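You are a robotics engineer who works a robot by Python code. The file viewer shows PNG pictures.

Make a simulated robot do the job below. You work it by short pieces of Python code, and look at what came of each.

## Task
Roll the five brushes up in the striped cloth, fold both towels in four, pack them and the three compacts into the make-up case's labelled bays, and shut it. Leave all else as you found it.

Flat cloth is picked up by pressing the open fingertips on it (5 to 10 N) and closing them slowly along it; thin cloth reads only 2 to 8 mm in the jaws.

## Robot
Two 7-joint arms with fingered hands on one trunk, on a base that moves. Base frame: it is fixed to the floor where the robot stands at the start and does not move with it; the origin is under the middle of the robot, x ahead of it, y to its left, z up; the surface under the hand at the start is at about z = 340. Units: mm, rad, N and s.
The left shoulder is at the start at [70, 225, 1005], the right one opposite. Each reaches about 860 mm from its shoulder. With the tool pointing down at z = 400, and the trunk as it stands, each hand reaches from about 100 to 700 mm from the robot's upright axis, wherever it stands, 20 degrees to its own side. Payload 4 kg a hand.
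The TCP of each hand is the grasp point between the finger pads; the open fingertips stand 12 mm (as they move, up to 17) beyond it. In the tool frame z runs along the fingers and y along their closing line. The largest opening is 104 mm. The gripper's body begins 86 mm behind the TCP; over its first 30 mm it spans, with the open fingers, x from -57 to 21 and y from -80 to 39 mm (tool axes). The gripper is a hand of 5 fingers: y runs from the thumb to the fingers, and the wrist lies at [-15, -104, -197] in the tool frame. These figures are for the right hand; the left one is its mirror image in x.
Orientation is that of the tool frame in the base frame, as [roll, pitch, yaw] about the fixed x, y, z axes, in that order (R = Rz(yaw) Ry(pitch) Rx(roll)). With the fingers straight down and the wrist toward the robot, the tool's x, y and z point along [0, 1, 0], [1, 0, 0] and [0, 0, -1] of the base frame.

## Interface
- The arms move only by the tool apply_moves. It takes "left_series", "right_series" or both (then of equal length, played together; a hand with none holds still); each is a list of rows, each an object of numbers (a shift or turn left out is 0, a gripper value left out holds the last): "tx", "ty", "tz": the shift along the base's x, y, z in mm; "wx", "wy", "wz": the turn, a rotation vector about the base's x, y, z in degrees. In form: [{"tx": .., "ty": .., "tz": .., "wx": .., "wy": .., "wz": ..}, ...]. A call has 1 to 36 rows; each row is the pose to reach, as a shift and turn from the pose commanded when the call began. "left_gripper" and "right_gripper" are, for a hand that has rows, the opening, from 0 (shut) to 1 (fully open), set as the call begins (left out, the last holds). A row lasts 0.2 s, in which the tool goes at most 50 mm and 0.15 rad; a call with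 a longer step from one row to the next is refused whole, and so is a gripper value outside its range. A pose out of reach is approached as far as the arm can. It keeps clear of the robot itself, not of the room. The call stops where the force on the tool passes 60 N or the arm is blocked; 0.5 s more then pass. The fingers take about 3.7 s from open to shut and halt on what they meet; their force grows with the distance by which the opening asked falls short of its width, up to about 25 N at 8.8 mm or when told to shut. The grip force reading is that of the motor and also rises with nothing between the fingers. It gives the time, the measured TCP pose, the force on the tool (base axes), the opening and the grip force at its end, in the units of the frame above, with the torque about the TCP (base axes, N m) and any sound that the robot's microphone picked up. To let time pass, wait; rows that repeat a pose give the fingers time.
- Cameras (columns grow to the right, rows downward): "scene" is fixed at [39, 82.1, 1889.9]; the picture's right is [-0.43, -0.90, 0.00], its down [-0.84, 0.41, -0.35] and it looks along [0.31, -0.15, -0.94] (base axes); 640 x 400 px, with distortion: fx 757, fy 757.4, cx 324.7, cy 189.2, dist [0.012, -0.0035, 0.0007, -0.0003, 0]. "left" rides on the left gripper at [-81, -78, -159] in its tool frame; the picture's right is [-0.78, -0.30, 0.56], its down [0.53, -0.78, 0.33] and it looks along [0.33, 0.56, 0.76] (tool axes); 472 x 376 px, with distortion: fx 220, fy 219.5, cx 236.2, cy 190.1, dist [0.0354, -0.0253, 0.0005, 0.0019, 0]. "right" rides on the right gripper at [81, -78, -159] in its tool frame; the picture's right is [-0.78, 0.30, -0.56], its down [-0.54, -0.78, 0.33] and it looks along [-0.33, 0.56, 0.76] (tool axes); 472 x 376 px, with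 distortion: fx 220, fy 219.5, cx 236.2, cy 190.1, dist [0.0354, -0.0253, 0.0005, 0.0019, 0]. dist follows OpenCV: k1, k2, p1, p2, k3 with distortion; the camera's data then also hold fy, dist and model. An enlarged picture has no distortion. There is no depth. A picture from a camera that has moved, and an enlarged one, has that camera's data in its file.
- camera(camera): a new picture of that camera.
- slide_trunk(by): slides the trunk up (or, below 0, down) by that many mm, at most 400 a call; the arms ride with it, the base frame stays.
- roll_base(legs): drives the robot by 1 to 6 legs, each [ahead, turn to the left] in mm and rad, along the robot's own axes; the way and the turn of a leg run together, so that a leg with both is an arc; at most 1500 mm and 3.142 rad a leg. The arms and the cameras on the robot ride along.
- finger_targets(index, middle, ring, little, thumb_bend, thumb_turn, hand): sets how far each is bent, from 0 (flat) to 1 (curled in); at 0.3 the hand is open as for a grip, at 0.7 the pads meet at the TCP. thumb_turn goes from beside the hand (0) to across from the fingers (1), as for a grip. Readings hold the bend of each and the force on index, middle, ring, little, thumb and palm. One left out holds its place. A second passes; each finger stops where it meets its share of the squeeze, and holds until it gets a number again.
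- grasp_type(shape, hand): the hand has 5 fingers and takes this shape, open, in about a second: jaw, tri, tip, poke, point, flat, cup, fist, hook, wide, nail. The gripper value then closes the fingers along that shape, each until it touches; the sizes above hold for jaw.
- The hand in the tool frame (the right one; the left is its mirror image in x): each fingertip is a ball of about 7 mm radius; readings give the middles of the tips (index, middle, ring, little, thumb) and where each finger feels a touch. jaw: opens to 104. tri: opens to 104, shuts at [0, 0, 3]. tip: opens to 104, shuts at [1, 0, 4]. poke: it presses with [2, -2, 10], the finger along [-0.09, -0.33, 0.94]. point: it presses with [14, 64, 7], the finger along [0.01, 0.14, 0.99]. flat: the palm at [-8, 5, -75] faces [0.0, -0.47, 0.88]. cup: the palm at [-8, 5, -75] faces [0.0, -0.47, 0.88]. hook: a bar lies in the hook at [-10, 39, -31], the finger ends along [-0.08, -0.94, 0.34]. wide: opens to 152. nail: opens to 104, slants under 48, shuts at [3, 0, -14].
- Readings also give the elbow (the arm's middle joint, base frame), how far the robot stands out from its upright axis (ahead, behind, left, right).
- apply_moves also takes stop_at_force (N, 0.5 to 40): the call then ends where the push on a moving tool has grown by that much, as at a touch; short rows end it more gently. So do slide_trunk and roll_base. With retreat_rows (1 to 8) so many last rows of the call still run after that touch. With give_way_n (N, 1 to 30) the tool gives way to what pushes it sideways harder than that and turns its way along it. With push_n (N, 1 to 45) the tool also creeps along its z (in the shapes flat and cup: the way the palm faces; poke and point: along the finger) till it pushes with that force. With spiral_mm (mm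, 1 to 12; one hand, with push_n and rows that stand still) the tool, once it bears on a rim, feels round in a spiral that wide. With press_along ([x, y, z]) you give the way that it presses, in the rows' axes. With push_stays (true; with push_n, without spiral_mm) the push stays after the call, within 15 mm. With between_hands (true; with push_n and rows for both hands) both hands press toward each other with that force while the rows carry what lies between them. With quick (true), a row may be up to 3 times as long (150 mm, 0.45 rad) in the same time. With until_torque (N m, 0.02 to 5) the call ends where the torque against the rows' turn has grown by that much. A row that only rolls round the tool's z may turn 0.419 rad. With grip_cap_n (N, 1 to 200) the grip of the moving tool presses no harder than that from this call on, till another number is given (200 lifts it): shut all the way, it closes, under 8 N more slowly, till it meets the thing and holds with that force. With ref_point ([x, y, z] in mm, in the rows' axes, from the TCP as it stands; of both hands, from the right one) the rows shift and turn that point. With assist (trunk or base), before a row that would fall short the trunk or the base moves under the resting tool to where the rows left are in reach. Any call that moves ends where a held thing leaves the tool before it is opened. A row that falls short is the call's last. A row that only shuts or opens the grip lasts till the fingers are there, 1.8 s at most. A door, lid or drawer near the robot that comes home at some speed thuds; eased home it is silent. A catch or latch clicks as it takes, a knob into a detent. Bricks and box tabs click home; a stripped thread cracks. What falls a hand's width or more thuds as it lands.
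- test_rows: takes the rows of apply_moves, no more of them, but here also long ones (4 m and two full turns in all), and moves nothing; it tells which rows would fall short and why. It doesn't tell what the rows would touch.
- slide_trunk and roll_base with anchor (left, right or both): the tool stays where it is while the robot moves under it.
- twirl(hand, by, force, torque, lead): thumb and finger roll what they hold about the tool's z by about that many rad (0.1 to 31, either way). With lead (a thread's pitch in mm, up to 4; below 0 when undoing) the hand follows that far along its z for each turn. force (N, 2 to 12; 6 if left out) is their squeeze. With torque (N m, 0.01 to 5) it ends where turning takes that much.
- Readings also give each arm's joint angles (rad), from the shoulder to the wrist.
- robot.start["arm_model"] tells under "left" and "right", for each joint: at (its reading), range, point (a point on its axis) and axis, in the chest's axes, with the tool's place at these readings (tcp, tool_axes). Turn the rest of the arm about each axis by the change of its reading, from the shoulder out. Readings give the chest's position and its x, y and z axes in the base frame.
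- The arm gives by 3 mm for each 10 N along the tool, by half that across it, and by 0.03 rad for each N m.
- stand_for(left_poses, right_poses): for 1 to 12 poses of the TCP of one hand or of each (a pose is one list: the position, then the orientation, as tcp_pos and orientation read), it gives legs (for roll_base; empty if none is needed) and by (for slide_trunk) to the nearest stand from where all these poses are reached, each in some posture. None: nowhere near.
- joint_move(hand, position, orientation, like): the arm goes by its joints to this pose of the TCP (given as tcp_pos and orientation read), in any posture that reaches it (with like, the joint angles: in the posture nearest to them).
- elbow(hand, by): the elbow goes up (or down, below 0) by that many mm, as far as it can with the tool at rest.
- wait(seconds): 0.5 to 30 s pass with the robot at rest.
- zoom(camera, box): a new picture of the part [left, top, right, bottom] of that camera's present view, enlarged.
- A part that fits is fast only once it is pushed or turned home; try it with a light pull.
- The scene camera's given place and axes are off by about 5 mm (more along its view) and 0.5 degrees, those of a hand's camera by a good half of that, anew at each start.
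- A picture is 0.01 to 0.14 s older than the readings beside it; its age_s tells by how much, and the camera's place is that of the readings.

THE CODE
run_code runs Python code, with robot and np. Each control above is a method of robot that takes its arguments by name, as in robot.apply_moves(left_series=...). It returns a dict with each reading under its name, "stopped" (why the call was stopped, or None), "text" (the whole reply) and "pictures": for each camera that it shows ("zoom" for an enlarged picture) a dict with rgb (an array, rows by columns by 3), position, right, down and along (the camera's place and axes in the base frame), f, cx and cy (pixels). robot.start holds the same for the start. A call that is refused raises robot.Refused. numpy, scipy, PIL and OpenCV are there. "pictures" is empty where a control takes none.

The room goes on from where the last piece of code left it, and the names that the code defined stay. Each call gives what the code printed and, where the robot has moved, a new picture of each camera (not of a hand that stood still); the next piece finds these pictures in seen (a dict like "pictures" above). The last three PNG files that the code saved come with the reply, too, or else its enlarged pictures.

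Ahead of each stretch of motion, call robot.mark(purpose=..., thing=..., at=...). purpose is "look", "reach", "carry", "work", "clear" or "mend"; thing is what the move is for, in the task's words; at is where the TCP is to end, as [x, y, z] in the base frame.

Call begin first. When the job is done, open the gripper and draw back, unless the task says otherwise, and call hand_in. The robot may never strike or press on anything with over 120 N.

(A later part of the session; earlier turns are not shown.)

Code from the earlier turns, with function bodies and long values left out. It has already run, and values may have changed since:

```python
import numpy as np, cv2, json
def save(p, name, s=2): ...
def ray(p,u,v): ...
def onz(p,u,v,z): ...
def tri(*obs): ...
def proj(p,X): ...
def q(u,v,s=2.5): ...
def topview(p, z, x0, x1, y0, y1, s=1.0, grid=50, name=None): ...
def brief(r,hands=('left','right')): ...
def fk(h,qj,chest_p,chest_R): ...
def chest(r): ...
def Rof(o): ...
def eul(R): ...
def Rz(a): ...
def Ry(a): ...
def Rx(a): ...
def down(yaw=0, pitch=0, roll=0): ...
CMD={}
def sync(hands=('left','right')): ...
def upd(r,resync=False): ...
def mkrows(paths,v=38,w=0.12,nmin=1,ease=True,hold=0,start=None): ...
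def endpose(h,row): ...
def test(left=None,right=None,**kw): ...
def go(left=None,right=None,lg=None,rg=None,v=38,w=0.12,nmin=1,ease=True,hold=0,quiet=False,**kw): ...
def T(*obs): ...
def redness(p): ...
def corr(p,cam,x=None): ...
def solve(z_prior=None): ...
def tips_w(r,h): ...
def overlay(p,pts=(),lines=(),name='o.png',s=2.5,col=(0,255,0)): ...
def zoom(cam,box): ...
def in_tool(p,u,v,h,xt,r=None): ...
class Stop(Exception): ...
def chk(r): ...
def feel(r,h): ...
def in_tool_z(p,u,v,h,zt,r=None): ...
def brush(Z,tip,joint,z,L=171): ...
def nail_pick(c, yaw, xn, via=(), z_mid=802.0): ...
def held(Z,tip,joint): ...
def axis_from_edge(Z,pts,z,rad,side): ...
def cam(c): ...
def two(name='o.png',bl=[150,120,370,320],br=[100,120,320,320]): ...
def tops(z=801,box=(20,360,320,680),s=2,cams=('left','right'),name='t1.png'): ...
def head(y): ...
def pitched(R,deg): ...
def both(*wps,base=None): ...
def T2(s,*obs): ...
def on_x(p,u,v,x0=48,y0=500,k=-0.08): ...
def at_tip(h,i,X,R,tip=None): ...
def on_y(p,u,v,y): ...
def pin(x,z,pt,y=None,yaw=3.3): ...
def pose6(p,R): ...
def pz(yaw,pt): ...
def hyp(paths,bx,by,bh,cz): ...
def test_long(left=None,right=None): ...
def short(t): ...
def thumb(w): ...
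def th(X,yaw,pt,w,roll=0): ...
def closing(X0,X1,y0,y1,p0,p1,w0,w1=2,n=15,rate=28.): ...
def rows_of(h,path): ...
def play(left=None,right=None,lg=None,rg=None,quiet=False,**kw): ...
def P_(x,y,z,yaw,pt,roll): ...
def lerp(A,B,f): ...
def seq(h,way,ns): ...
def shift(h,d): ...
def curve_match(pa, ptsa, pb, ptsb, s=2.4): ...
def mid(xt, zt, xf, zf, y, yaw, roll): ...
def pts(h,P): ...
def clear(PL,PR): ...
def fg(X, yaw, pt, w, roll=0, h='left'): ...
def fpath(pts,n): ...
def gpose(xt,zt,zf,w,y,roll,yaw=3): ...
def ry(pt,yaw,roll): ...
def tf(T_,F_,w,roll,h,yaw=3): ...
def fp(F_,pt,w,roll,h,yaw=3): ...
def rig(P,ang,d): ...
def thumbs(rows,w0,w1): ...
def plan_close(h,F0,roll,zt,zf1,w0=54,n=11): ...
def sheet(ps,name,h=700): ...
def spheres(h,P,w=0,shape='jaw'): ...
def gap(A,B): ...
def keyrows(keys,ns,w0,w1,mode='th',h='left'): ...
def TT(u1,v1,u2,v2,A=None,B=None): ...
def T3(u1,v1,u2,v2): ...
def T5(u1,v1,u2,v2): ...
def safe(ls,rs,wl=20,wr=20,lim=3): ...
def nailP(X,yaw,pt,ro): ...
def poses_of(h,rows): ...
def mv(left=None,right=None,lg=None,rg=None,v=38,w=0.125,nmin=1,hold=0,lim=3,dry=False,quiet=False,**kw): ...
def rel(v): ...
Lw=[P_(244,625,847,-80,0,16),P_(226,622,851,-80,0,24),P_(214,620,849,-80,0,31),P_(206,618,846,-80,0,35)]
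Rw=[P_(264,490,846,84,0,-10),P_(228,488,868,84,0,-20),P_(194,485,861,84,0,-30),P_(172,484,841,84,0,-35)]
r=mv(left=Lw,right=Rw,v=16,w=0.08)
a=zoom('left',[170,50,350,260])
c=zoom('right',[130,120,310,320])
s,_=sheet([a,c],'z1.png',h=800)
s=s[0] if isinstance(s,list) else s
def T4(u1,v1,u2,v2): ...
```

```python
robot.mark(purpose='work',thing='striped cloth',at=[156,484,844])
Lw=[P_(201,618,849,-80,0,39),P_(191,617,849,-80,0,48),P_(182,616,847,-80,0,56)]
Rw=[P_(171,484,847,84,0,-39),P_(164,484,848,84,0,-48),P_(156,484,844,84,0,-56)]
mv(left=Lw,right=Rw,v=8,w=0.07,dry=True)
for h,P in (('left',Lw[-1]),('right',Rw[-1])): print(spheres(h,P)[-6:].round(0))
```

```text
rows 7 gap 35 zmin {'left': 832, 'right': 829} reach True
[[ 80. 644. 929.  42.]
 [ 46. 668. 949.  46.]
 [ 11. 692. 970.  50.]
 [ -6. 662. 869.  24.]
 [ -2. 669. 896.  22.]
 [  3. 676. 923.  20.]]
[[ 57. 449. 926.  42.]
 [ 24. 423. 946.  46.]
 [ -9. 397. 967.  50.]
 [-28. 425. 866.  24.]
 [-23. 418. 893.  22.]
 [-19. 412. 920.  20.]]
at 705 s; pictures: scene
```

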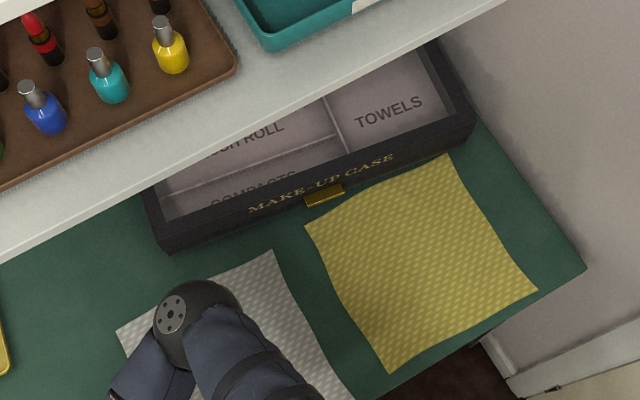

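```python
c=cam('right'); c2=zoom('right',[0,0,200,200]); sheet([c,c2],'z1.png')
for uv in ((0,70),(70,40),(135,17),(0,92),(60,130),(30,160)):
    o,d=ray(c,*uv); print(uv,d.round(2),[(o+d*t).round(0) for t in (300,500,800)], onz(c,*uv,0).round(0))
```

```text
(0, 70) [ 0.1  0.4 -0.9] [array([ 24., 548., 653.]), array([ 35., 632., 472.]), array([ 51., 757., 200.])] [ 63. 850.   0.]
(70, 40) [ 0.1  0.6 -0.8] [array([ 34., 602., 686.]), array([ 53., 722., 527.]), array([ 80., 902., 289.])] [ 113. 1119.    0.]
(135, 17) [ 0.1  0.8 -0.6] [array([ 46., 648., 731.]), array([ 72., 799., 603.]), array([ 111., 1025.,  409.])] [ 194. 1503.   -0.]
(0, 92) [ 0.1  0.4 -0.9] [array([ 35., 534., 648.]), array([ 54., 609., 464.]), array([ 82., 721., 187.])] [101. 797.   0.]
(60, 130) [ 0.3  0.4 -0.9] [array([ 85., 538., 659.]), array([137., 614., 482.]), array([215., 730., 216.])] [279. 823.   0.]
(30, 160) [ 0.3  0.3 -0.9] [array([ 87., 499., 646.]), array([141., 551., 461.]), array([221., 628., 182.])] [273. 678.   0.]
at 705 s; pictures: z1.png
```

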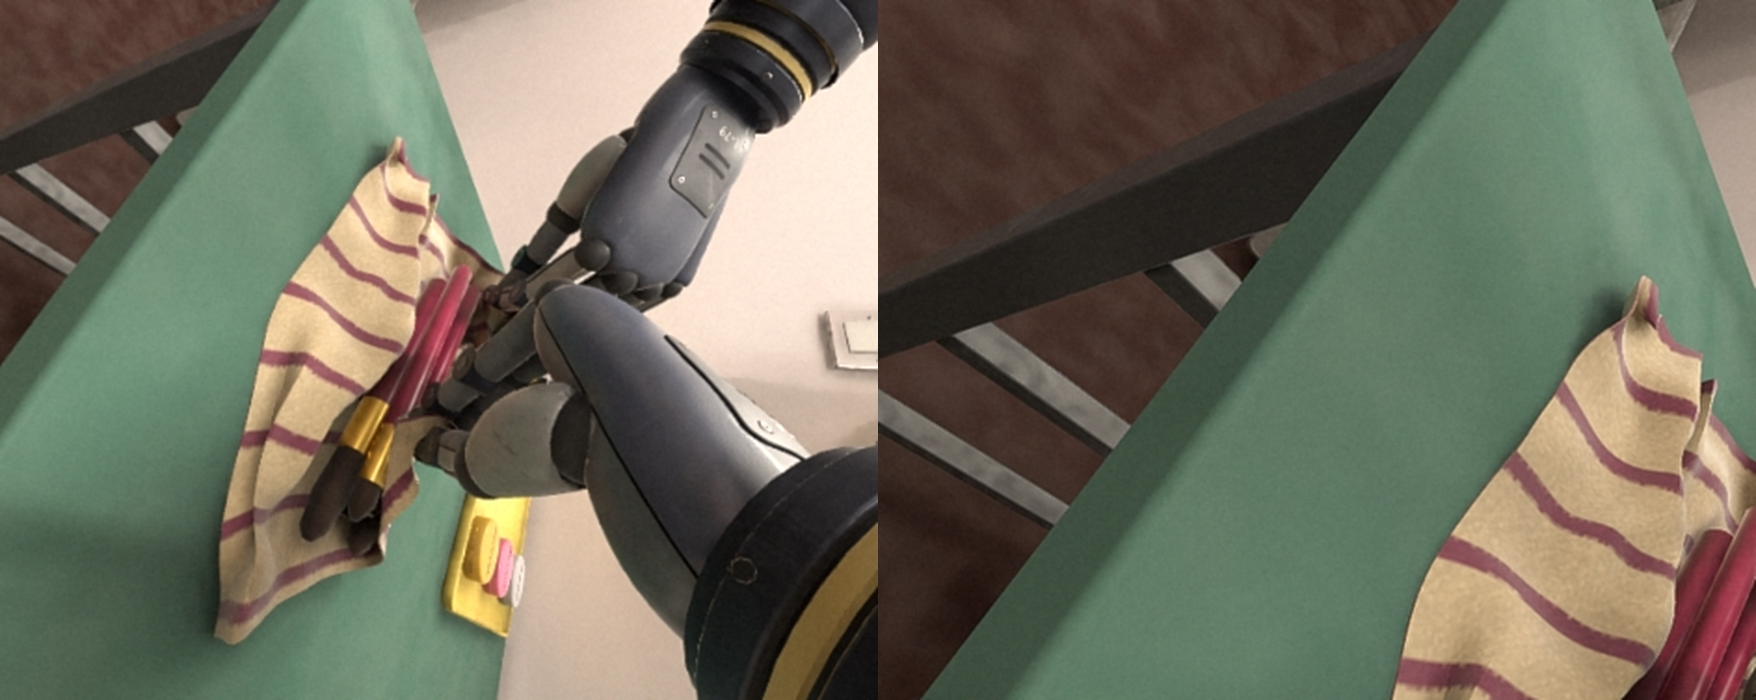

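```python
r=mv(left=Lw,right=Rw,v=8,w=0.07)
a=zoom('left',[170,50,370,280]); c=zoom('right',[110,100,310,320]); s,_=sheet([a,c],'z1.png'); s=s[0]
print(tips_w(r,'left').round(1)); print(tips_w(r,'right').round(1))
```

```text
rows 7 gap 35 zmin {'left': 832, 'right': 829} reach True
t 707.2 stopped: None | base [-196.1, 265.0, 0.284] chest [-194.7, 260.9, 1228.9]
  left pos [182.0, 615.8, 847.4] ori [-3.135, -0.981, 0.169] F [2.0, -5.7, 0.2] w 8.6 gf 19.9 elbow [-245.0, 800.0, 1109.0]
  right pos [155.6, 483.6, 844.3] ori [-3.138, 0.979, 3.041] F [0.8, -1.9, 0.2] w 0.0 gf 8.9 elbow [191.0, 173.0, 1049.0]
[[184.5 595.7 839.2]
 [191.8 604.1 854.5]
 [200.4 602.4 869.9]
 [198.4 599.8 888.8]
 [181.4 598.5 848.8]]
[[155.4 485.9 836.9]
 [167.  487.5 851. ]
 [171.6 482.1 867.1]
 [169.7 484.  886.7]
 [160.4 475.9 845.8]]
at 707 s; pictures: scene, right, left, z1.png
```

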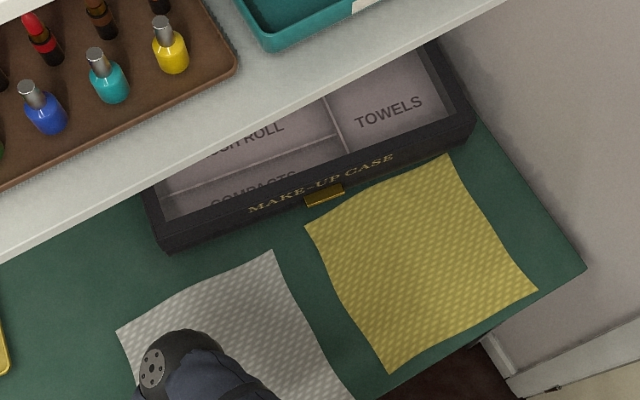

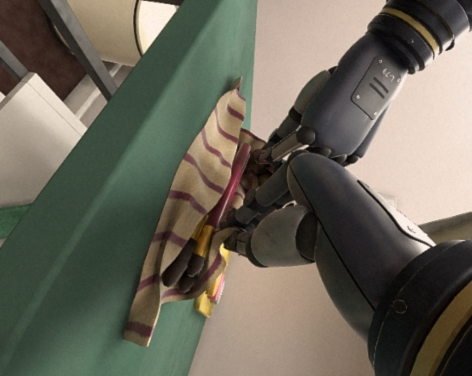

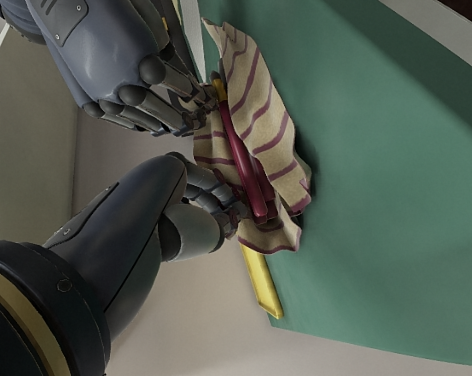

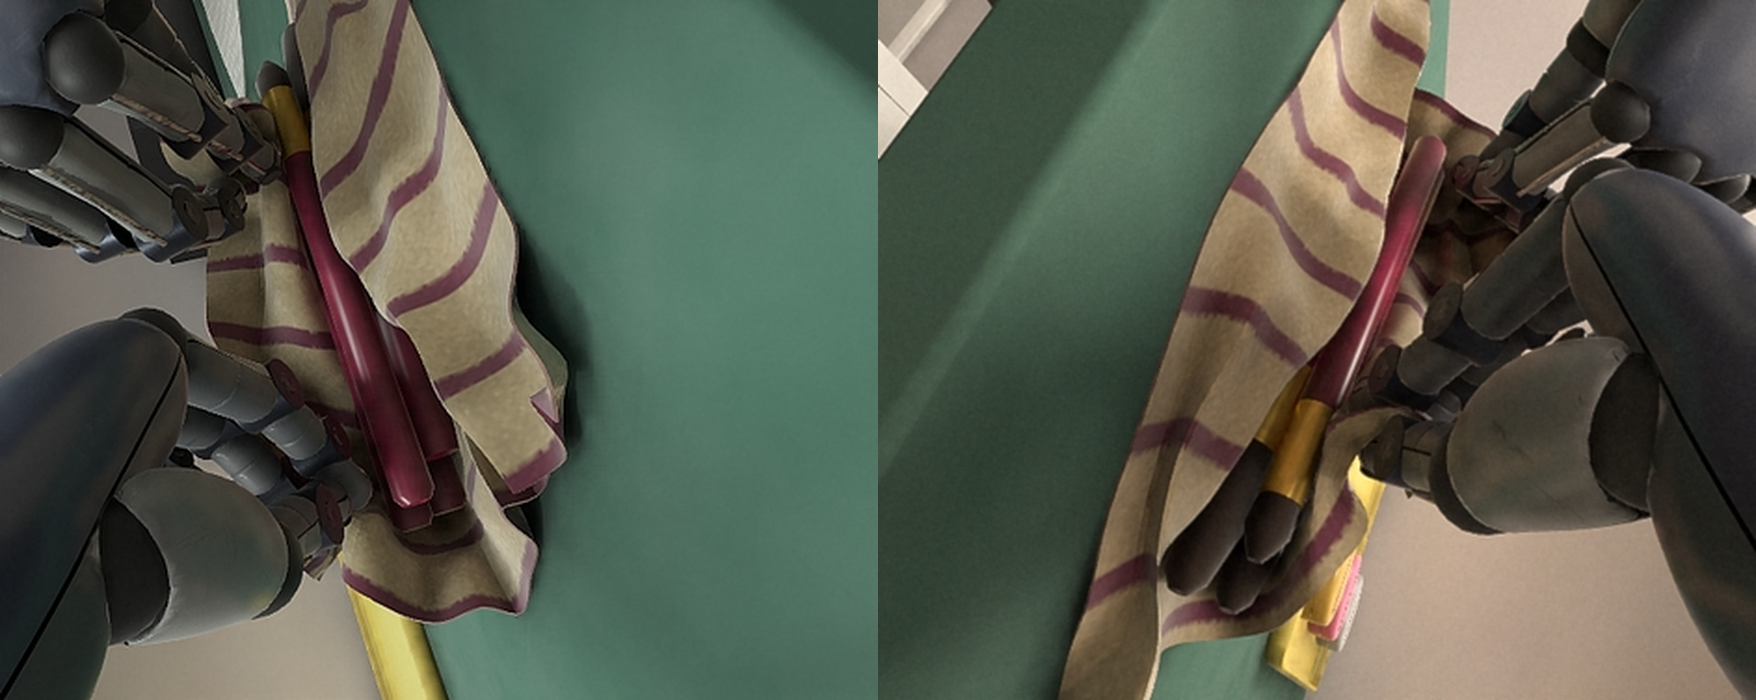

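```python
def T4(u1,v1,u2,v2): 
    X,e=T3(u1,v1,u2,v2); return X.round(1),e
for n,t in dict(tn_end=(412,500,1432,140),tn_head=(268,62,1263,560),tn_ferr=(297,153,1322,402),nb_head=(290,27,1183,592),s3=(322,197,1305,365),s4=(356,268,1358,295),s5=(388,312,1386,212)).items(): print(n,*T4(*t))
for u,v in ((206,267),(209,330)):
    o,d=ray(a,*q(u,v,s)); 
    print([(o+d*(y-o[1])/d[1]).round(0) for y in (500,515,530,545,560)])
feel(r,'right'); feel(r,'left')
```

```text
tn_end [183.1 606.1 820.8] [0.9, 0.9]
tn_head [156.6 440.1 821.7] [1.7, 1.7]
tn_ferr [159. 484. 822.] [0.2, 0.2]
nb_head [153.6 427.3 808.3] [0.3, 0.3]
s3 [168.2 496.1 813.9] [2.7, 2.7]
s4 [172.4 526.6 815.7] [1.8, 1.8]
s5 [161.2 553.7 815.8] [2.7, 2.7]
[array([187., 500., 861.]), array([168., 515., 862.]), array([150., 530., 863.]), array([132., 545., 863.]), array([114., 560., 864.])]
[array([225., 500., 866.]), array([203., 515., 866.]), array([182., 530., 867.]), array([160., 545., 867.]), array([138., 560., 867.])]
  forces [0.1, 0.1, 0.0, 0.0, 0.0, 0.0] touch None w 0.0 gf 8.9
  forces [0.1, 0.1, 0.0, 0.0, 0.1, 0.0] touch None w 8.6 gf 19.9
at 707 s; pictures: none, as the robot has not moved
```

```python
robot.mark(purpose='clear',thing='striped cloth',at=[135,478,845])
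L=seq('left',[P_(176,616,846,-80,0,58),P_(160,620,843,-80,0,58)],[2,4])
Rr=seq('right',[P_(150,483,844,84,0,-58),P_(135,478,841,84,0,-58)],[2,4])
print(safe(L,Rr,26,26),[min((spheres(h,P,26)[:,2]-spheres(h,P,26)[:,3]).min() for P in X).round() for h,X in (('left',L),('right',Rr))])
print(robot.test_rows(left_series=rows_of('left',L),right_series=rows_of('right',Rr))['text'])
r=play(left=L,right=Rr,lg=26/104,rg=26/104)
a=zoom('left',[170,50,370,280]); c=zoom('right',[110,100,310,320]); s,_=sheet([a,c],'z1.png'); s=s[0]
```

```text
30 [np.float64(828.0), np.float64(826.0)]
every row is in reach
left fingertips at the last pose, as now bent (base frame): [[162.0, 600.0, 836.0], [170.0, 608.0, 851.0], [177.0, 607.0, 867.0], [175.0, 604.0, 885.0], [159.0, 603.0, 844.0]]
right fingertips at the last pose, as now bent (base frame): [[136.0, 480.0, 834.0], [146.0, 482.0, 849.0], [151.0, 476.0, 865.0], [148.0, 479.0, 884.0], [140.0, 471.0, 843.0]]
t 709.0 stopped: None | base [-196.1, 265.0, 0.282] chest [-195.1, 261.0, 1229.3]
  left pos [160.1, 619.9, 842.9] ori [-3.138, -1.016, 0.17] F [4.5, -5.7, -0.8] w 24.2 gf 0.1 elbow [-281.0, 784.0, 1093.0]
  right pos [135.4, 478.2, 841.0] ori [3.138, 1.014, 3.036] F [1.4, -1.1, 0.9] w 26.0 gf 0.1 elbow [168.0, 161.0, 1015.0]
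at 709 s; pictures: scene, right, left, z1.png
```

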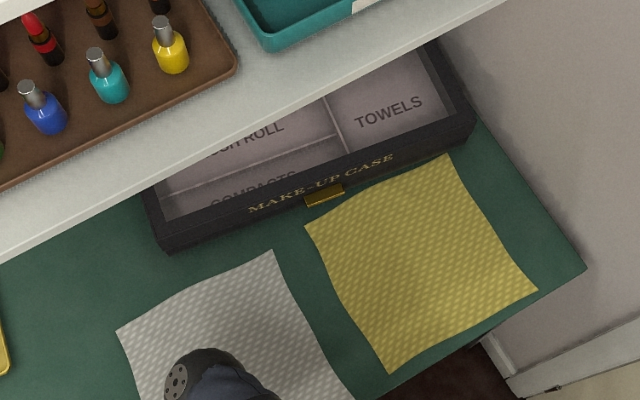

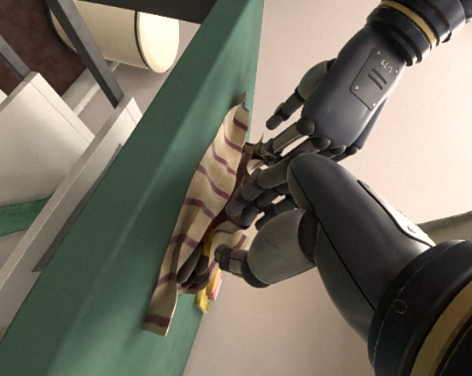

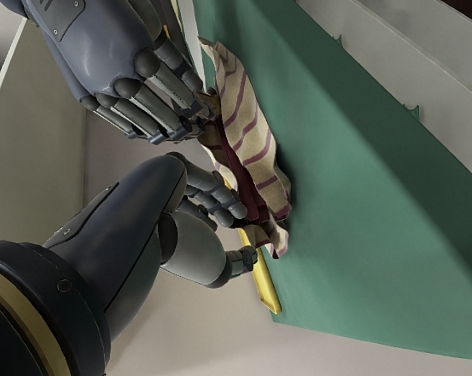

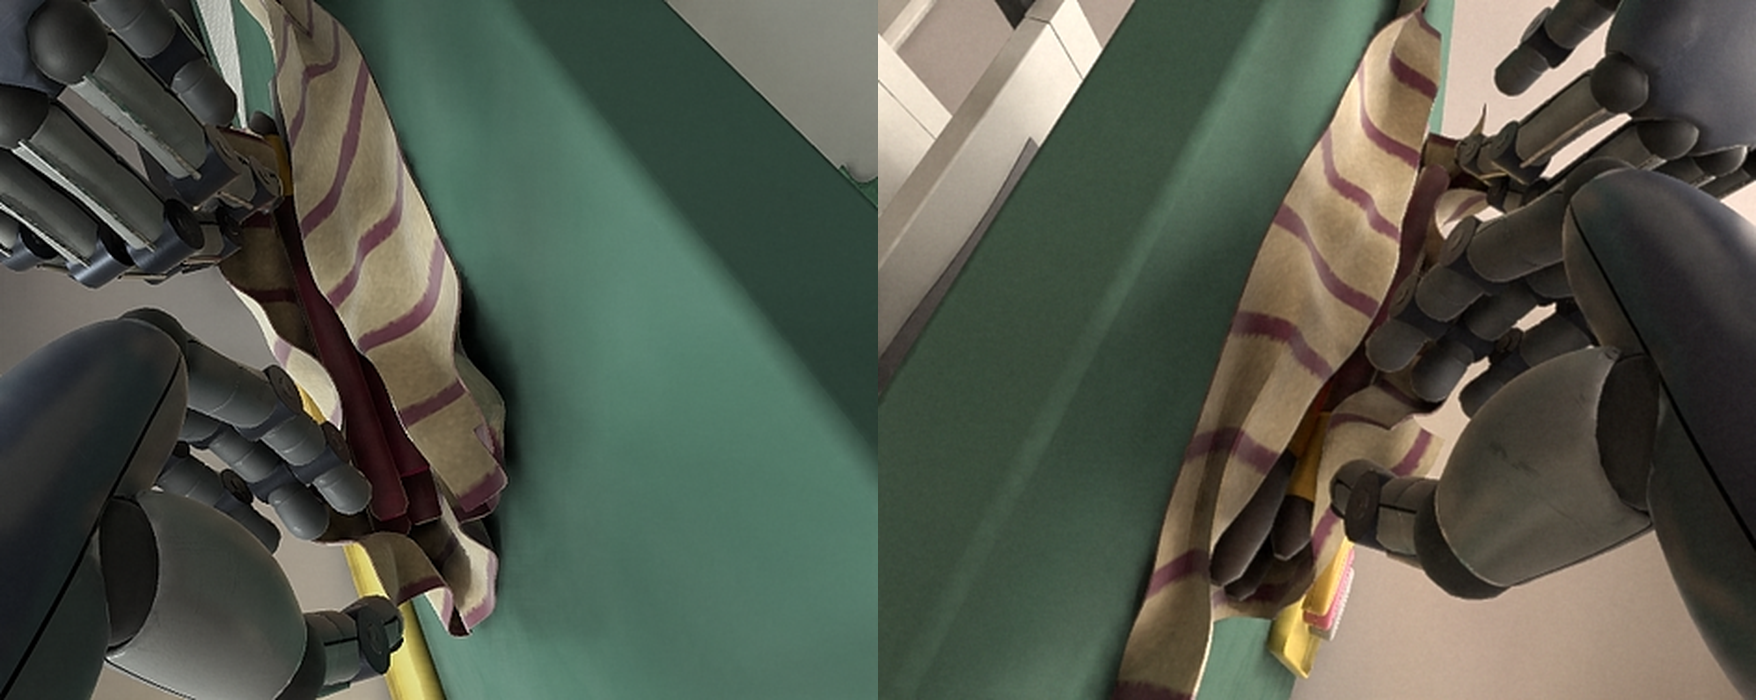

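```python
robot.mark(purpose='reach',thing='striped cloth',at=[100,430,868])
Lw=[P_(140,622,860,-72,0,46),P_(105,618,870,-35,8,0)]
Rw=[P_(116,470,858,76,0,-46),P_(100,430,868,38,8,0)]
r=mv(left=Lw,right=Rw,v=25,w=0.125)
a=cam('left'); c=cam('right'); s,_=sheet([a,c],'z1.png'); s=s[0]
ps=tops(803,(30,280,350,680),2.6)
```

```text
rows 12 gap 39 zmin {'left': 834, 'right': 832} reach True
t 712.3 stopped: None | base [-196.1, 265.0, 0.282] chest [-194.9, 261.1, 1229.4]
  left pos [105.3, 618.0, 870.0] ori [3.0, 0.0, 0.96] F [2.2, -1.6, -0.2] w 24.2 gf 0.1 elbow [-230.0, 824.0, 1214.0]
  right pos [100.7, 429.7, 868.3] ori [2.998, 0.002, 2.235] F [-0.7, -0.6, 0.6] w 26.0 gf 0.2 elbow [108.0, 61.0, 947.0]
at 712 s; pictures: scene, right, left, z1.png, t1.png
```

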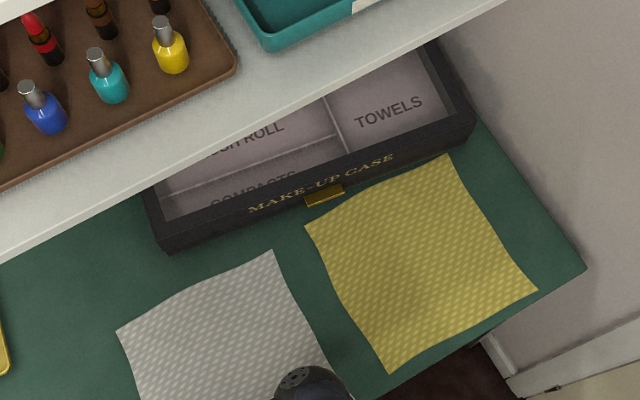

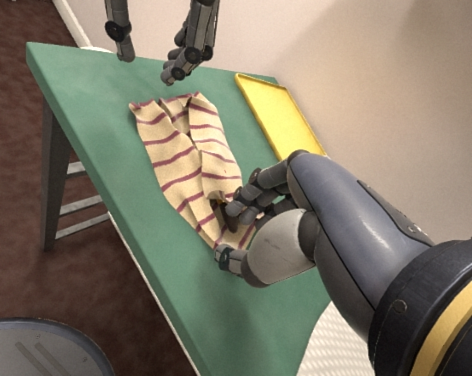

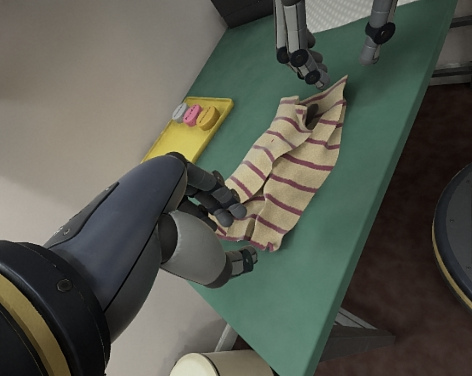

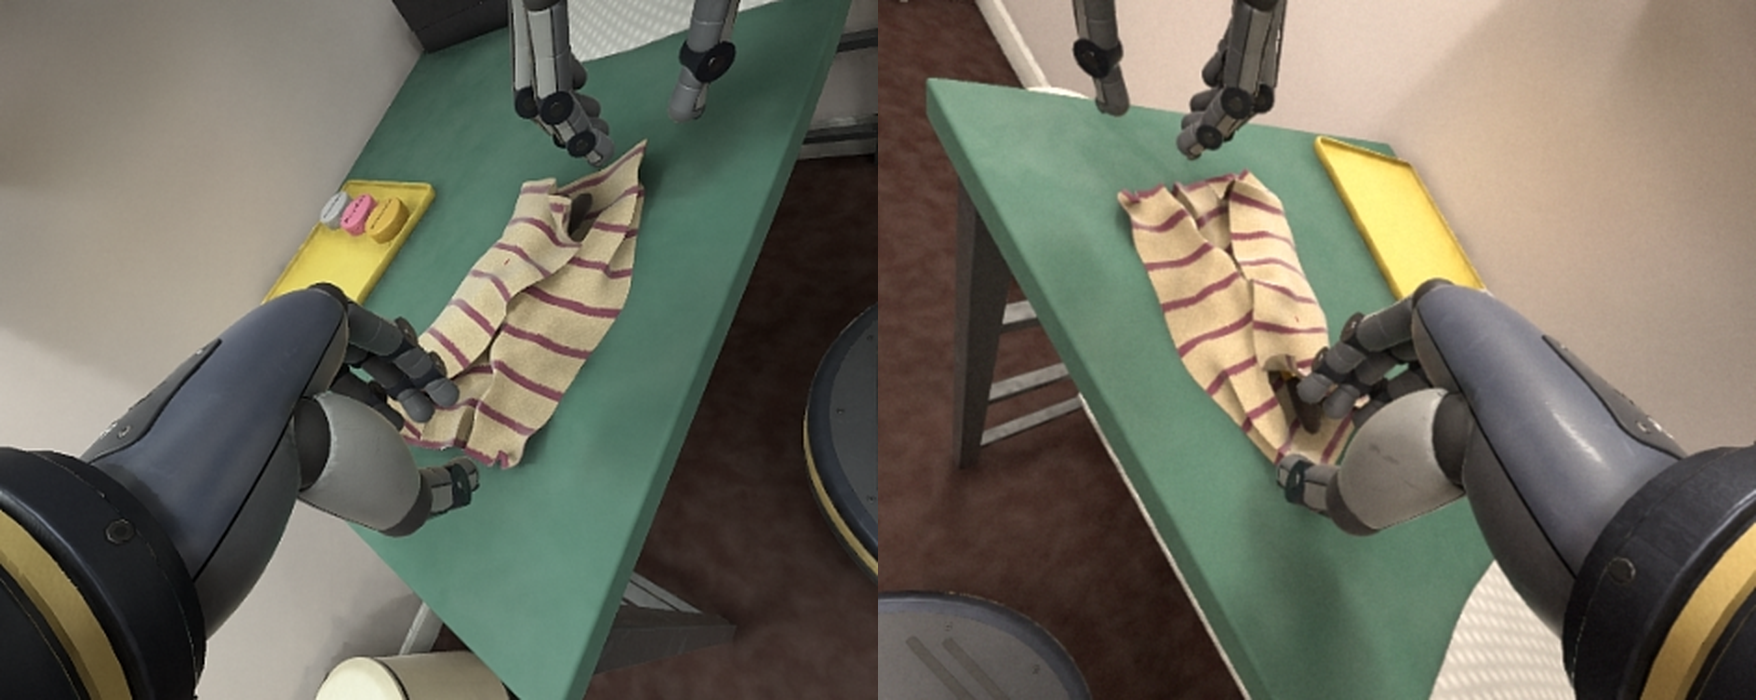

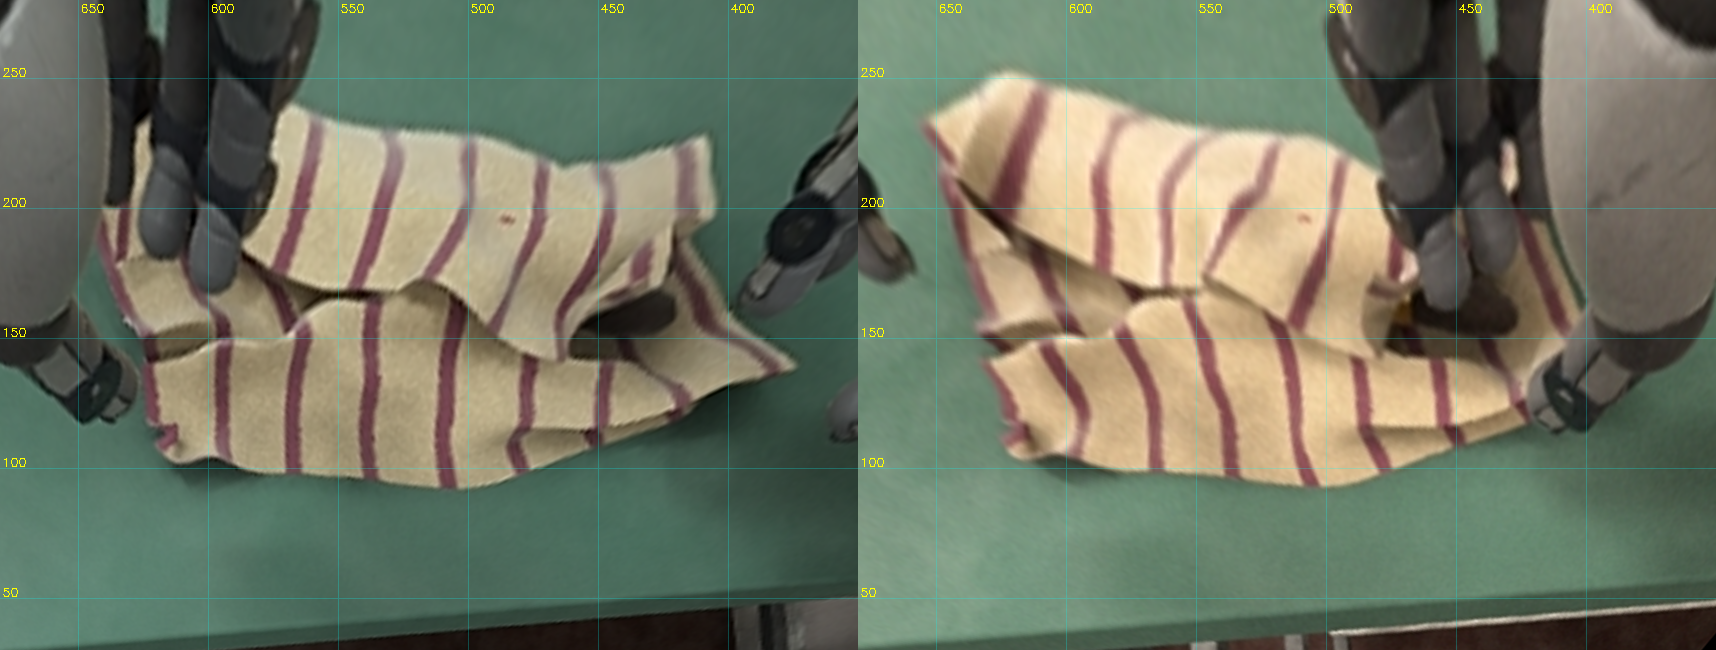

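```python
a=zoom('left',[205,65,385,265]); c=zoom('right',[110,80,290,270]); s,_=sheet([a,c],'z1.png'); s=s[0]; print(a['position'],c['position'])
```

```text
[ -25.7  606.8 1018.9] [ -28.3  431.3 1012.9]
at 712 s; pictures: z1.png
```

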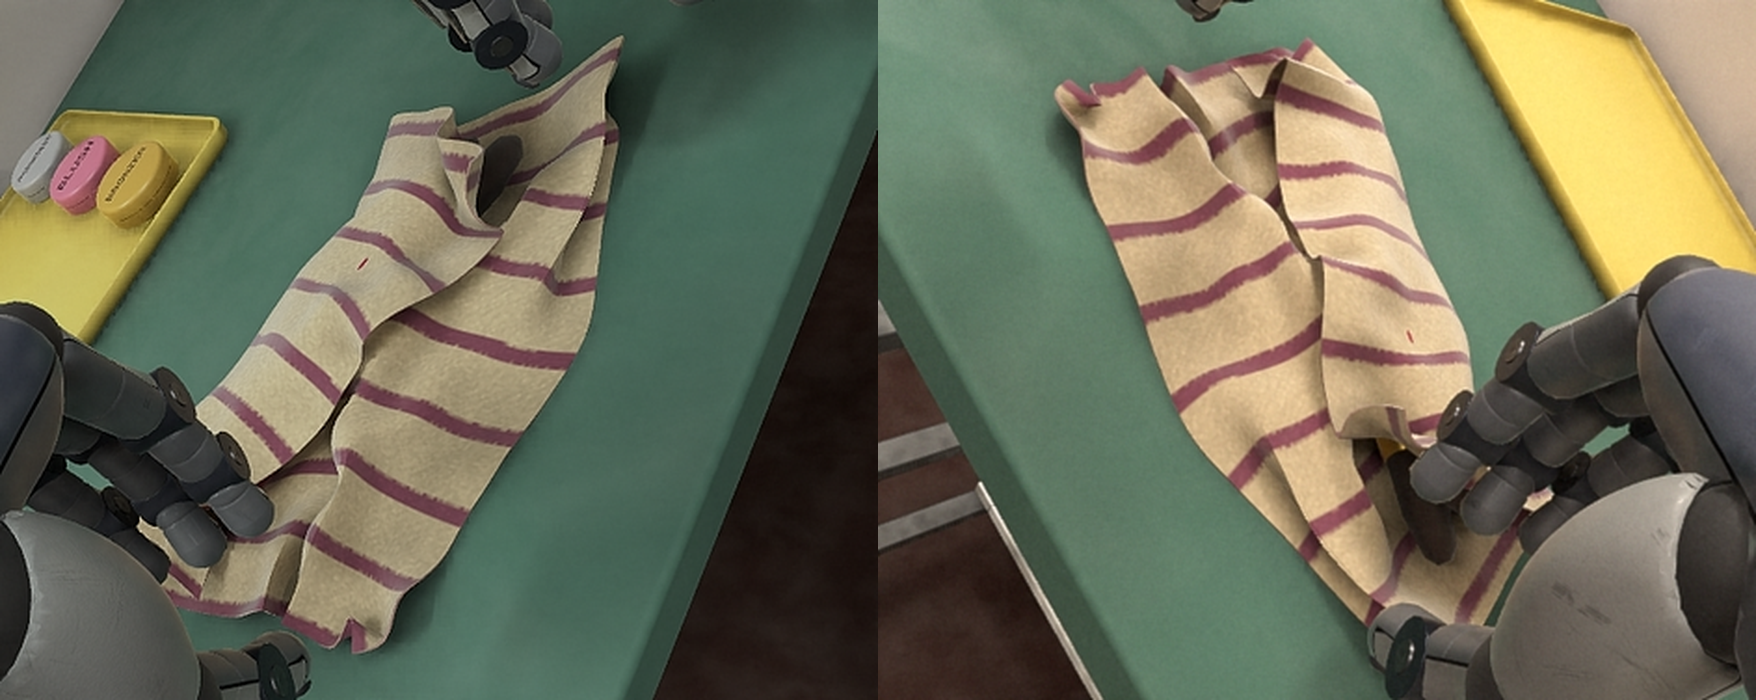

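```python
for n,t in dict(lc=(362,653,1066,80),lc2=(384,645,1055,93),notch=(356,622,1097,104),e7=(418,583,1086,156),e6=(463,520,1112,232),e5=(517,438,1145,313),e4=(572,360,1177,405),e3=(595,286,1235,486),r3=(555,277,1268,441),e2=(604,208,1308,555),r2=(588,204,1314,530),e1=(615,133,1372,612),r7=(308,530,1190,125),r6=(340,455,1236,190),r5=(358,385,1293,247),spot=(363,263,1410,337),lr=(283,620,1143,70)).items(): print(n,*T4(*t))
for z in (802,810,820): print(onz(a,*q(622,37,s),z).round(0), onz(a,*q(606,100,s),z).round(0))
```

```text
lc [104.6 618.5 808.7] [1.5, 1.5]
lc2 [ 98.9 612.9 809. ] [1.2, 1.2]
notch [113.  611.6 806.2] [1.2, 1.2]
e7 [100.9 591.5 805.6] [1.2, 1.2]
e6 [100.9 566.8 800. ] [0.9, 0.9]
e5 [ 97.3 536.2 802. ] [1.0, 1.0]
e4 [ 94.4 505.5 800.4] [0.8, 0.8]
e3 [101.3 476.8 797.9] [0.7, 0.7]
r3 [108.6 483.2 811.5] [1.7, 1.7]
e2 [111.1 448.3 800.7] [0.9, 0.9]
r2 [111.5 453.5 809.3] [0.7, 0.7]
e1 [116.3 424.2 809.3] [0.9, 0.9]
r7 [135.8 594.1 818.6] [0.6, 0.6]
r6 [139.5 566.9 819.5] [0.5, 0.5]
r5 [147.7 541.9 821.1] [0.1, 0.1]
spot [170.4 498.6 827. ] [0.1, 0.1]
lr [134.1 623.6 810.4] [0.5, 0.5]
[138. 374. 802.] [130. 404. 802.]
[132. 383. 810.] [125. 411. 810.]
[125. 393. 820.] [117. 420. 820.]
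at 712 s; pictures: none, as the robot has not moved
```

```python
a=zoom('left',[295,70,375,150]); c=zoom('right',[170,195,260,275]); s,_=sheet([a,c],'z1.png'); s=s[0]
```

```text
at 712 s; pictures: z1.png
```

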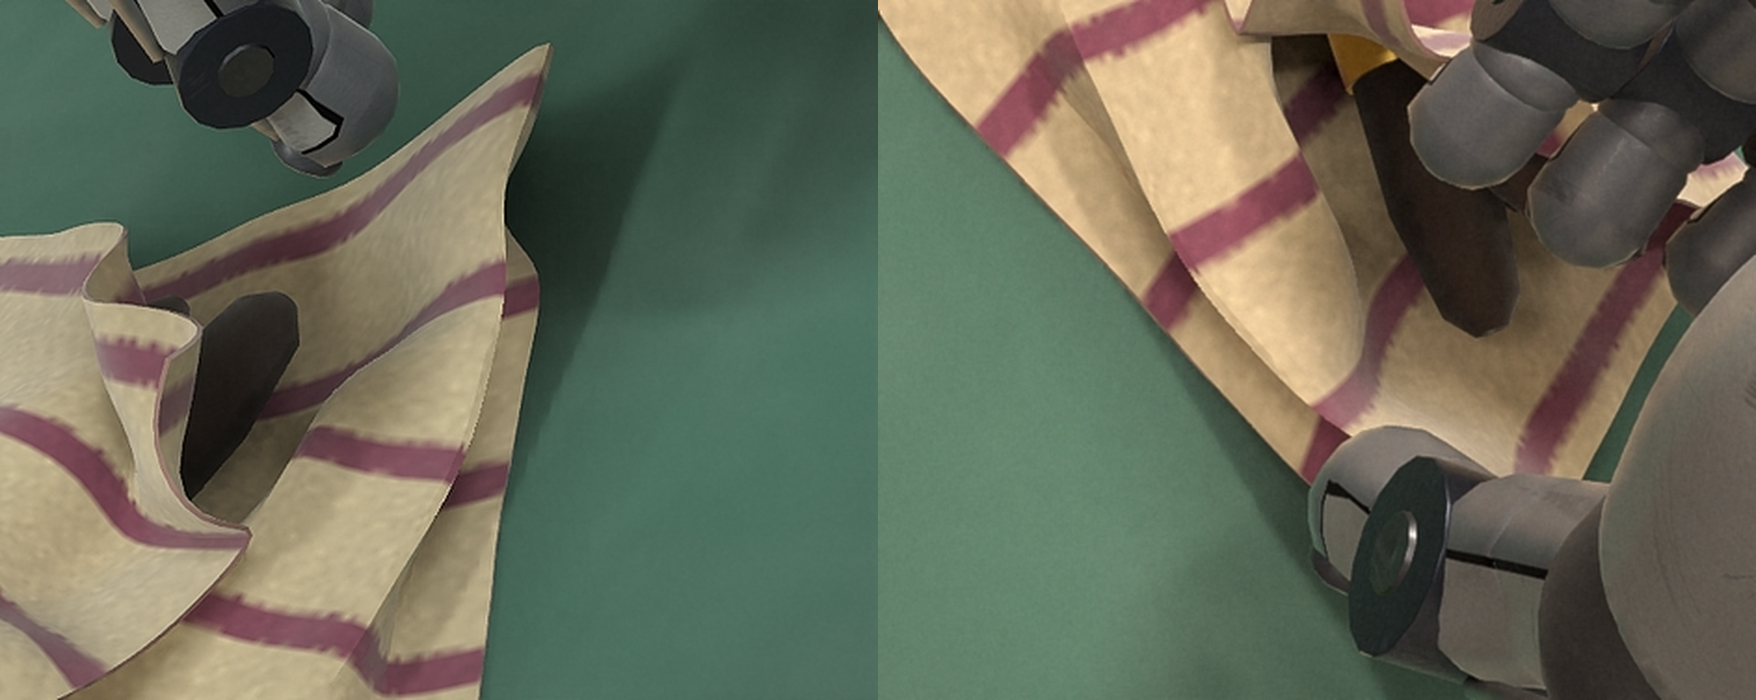

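```python
pressL=fg((126,585,809),-38,-8,44,0,'left'); pressR=fg((119.5,483.5,809),40,-8,44,0,'right')
dragL=fg((50,585,809),-38,-8,44,0,'left'); dragR=fg((57,483.5,809),40,-8,44,0,'right')
scL=th((27,590,787),-15,50,26); scR=th((37,465,787),22,50,26)
upL=th((110,592,875),-25,25,0); upR=th((105,468,875),30,25,0)
enL=th((175,592,820),-38,-12,0); enR=th((170,468,820),40,-12,0)
Ls=[pressL,dragL,scL,upL,enL]; Rs=[pressR,dragR,scR,upR,enR]
for A,B,w_ in zip(Ls,Rs,(44,44,26,0,0)): print(round(gap(spheres('left',A,w_),spheres('right',B,w_))),end=' ')
print()
for b in ((-336,211,0.45),(-330,212,0.55),(-310,222,0.5),(-345,205,0.6)):
    print(b, test_long(left=hyp(Ls,*b,1229),right=hyp(Rs,*b,1229)))
```

```text
29 29 26 54 -5 
(-336, 211, 0.45) every row is in reach
(-330, 212, 0.55) every row is in reach
(-310, 222, 0.5) every row is in reach
(-345, 205, 0.6) every row is in reach
at 712 s; pictures: scene
```

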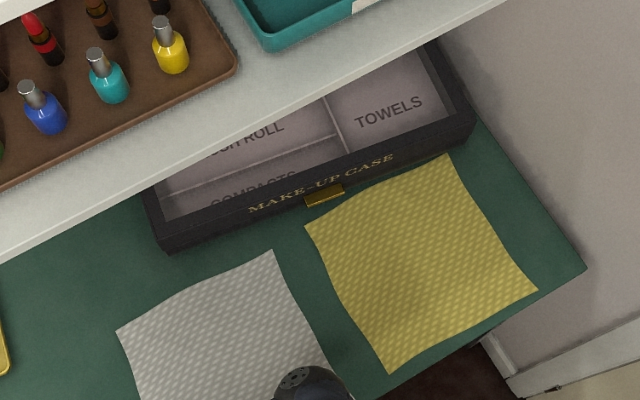

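```python
robot.mark(purpose='reach',thing='striped cloth',at=[float(v) for v in pressR[0]])
r=robot.roll_base(legs=[[-150,0.17]],anchor='both'); upd(r,True); brief(r)
up_=lambda P,dz:(P[0]+np.array([0,0,dz]),P[1])
r=mv(left=[up_(pressL,25),up_(pressL,5)],right=[up_(pressR,25),up_(pressR,5)],lg=44/104,rg=44/104,v=14,w=0.08)
print(tips_w(r,'left').round(1)); print(tips_w(r,'right').round(1))
a=zoom('left',[190,90,390,290]); c=zoom('right',[90,90,290,290]); s,_=sheet([a,c],'z1.png'); s=s[0]
```

```text
t 716.3 stopped: None | base [-329.4, 209.5, 0.458] chest [-331.0, 208.3, 1229.4]
  left pos [108.9, 619.5, 870.0] ori [3.004, 0.002, 0.963] F [1.3, -1.2, 0.4] w 24.2 gf 0.0 elbow [-271.0, 753.0, 1174.0]
  right pos [103.6, 431.1, 868.3] ori [3.005, 0.002, 2.23] F [-0.9, -0.4, 1.5] w 26.0 gf 0.1 elbow [53.0, 39.0, 985.0]
rows 7 gap 29 zmin {'left': 806, 'right': 806} reach True
t 718.2 stopped: None | base [-329.4, 209.5, 0.456] chest [-331.3, 208.2, 1227.2]
  left pos [102.5, 600.4, 823.1] ori [-3.004, 0.0, 0.908] F [2.5, -1.1, 1.4] w 42.2 gf 0.1 elbow [-209.0, 729.0, 1187.0]
  right pos [95.4, 467.0, 822.8] ori [-3.004, 0.0, 2.265] F [-0.7, -0.6, 3.7] w 43.6 gf 0.1 elbow [49.0, 99.0, 987.0]
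[[120.7 578.  815.4]
 [131.7 591.7 814.8]
 [142.5 604.4 819.2]
 [154.5 612.2 830.9]
 [ 78.9 618.3 824. ]]
[[113.4 489.4 814.9]
 [124.4 476.4 815.6]
 [135.7 465.7 818.7]
 [147.5 454.3 830.6]
 [ 72.7 447.4 824.2]]
at 718 s; pictures: scene, right, left, z1.png
```

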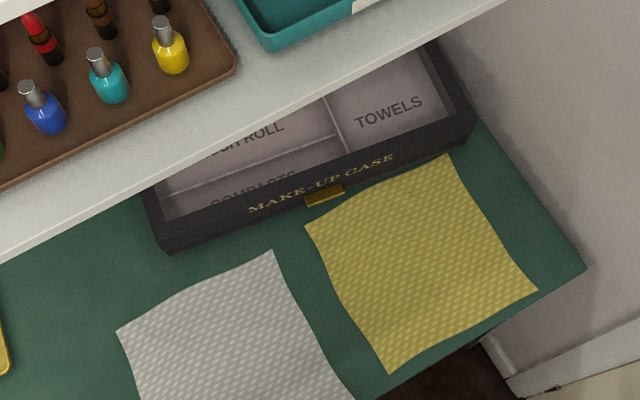

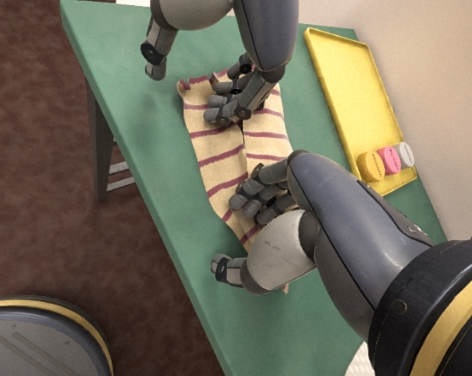

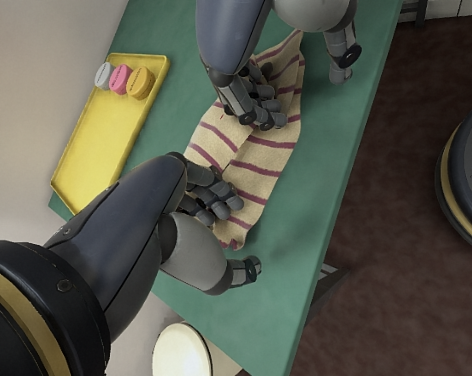

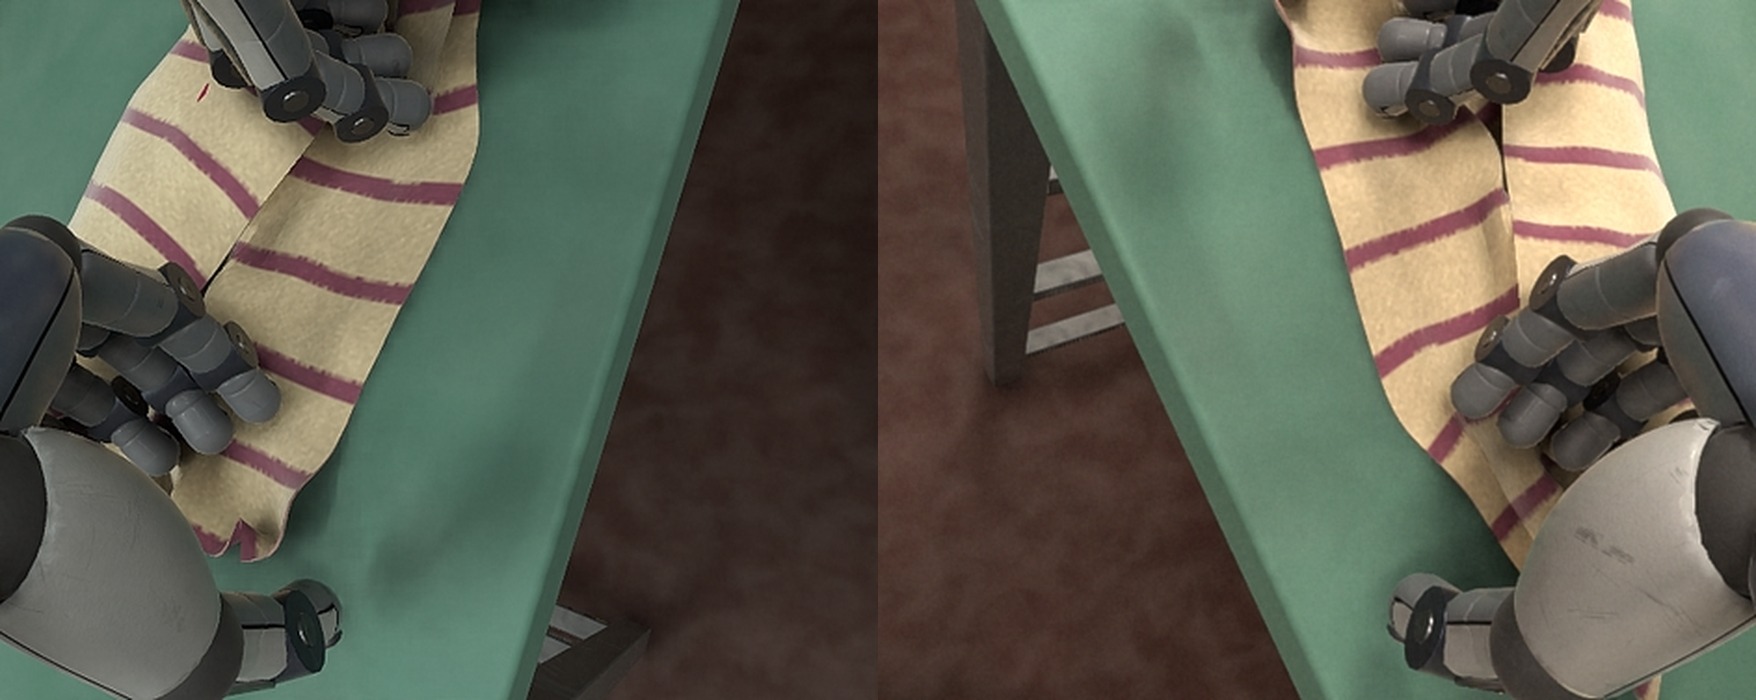

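```python
robot.mark(purpose='work',thing='striped cloth',at=[float(v) for v in dragR[0]])
sh=lambda P,d:(P[0]+np.array(d,float),P[1])
L0,R0=CMD['left'],CMD['right']
r=play(left=[sh(L0,(0,0,-3)),sh(L0,(-1,0,-6)),sh(L0,(-2,0,-8))],right=[sh(R0,(-4,0,-1)),sh(R0,(-8,0,-4)),sh(R0,(-10,0,-7.5))])
print(tips_w(r,'left').round(1)); print(tips_w(r,'right').round(1)); feel(r,'left'); feel(r,'right')
```

```text
t 719.2 stopped: None | base [-329.3, 209.5, 0.456] chest [-331.6, 207.7, 1227.3]
  left pos [100.1, 600.1, 816.1] ori [-3.007, -0.002, 0.909] F [2.5, -0.3, 4.6] w 42.9 gf 0.0 elbow [-210.0, 729.0, 1182.0]
  right pos [86.8, 466.9, 816.5] ori [-3.009, 0.0, 2.265] F [3.5, -1.2, 4.9] w 44.4 gf 0.1 elbow [45.0, 99.0, 983.0]
[[118.3 577.7 808.4]
 [129.3 591.4 807.9]
 [140.1 604.2 812.3]
 [152.  612.  824. ]
 [ 76.5 618.  816.9]]
[[106.  489.8 807.7]
 [115.8 476.3 809.4]
 [127.1 465.6 812.6]
 [138.8 454.1 824.5]
 [ 64.1 447.2 817.8]]
  forces [0.0, 0.0, 0.1, 0.1, 0.1, 0.0] touch None w 42.9 gf 0.0
  forces [0.1, 0.1, 0.0, 0.1, 0.0, 0.0] touch None w 44.4 gf 0.1
at 719 s; pictures: scene, right, left
```

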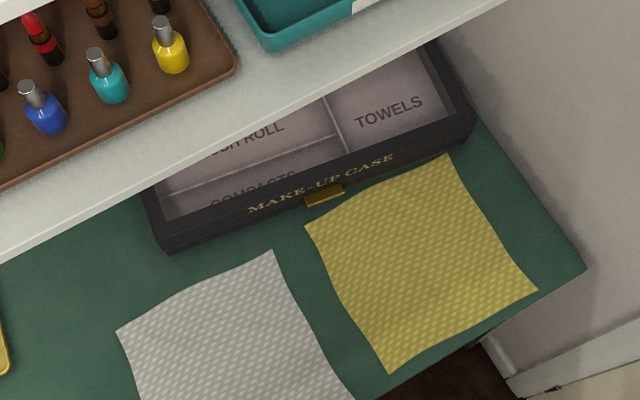

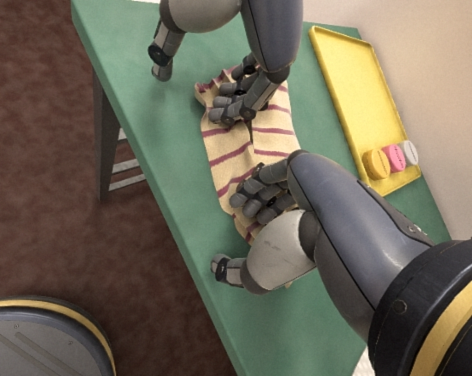

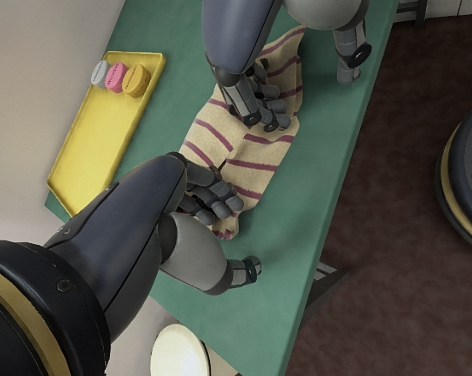

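```python
a=zoom('left',[190,60,390,260]); c=zoom('right',[130,70,330,290]); s,_=sheet([a,c],'z1.png'); s=s[0]
ps=tops(803,(30,280,350,680),2.6)
```

```text
at 719 s; pictures: z1.png, t1.png
```

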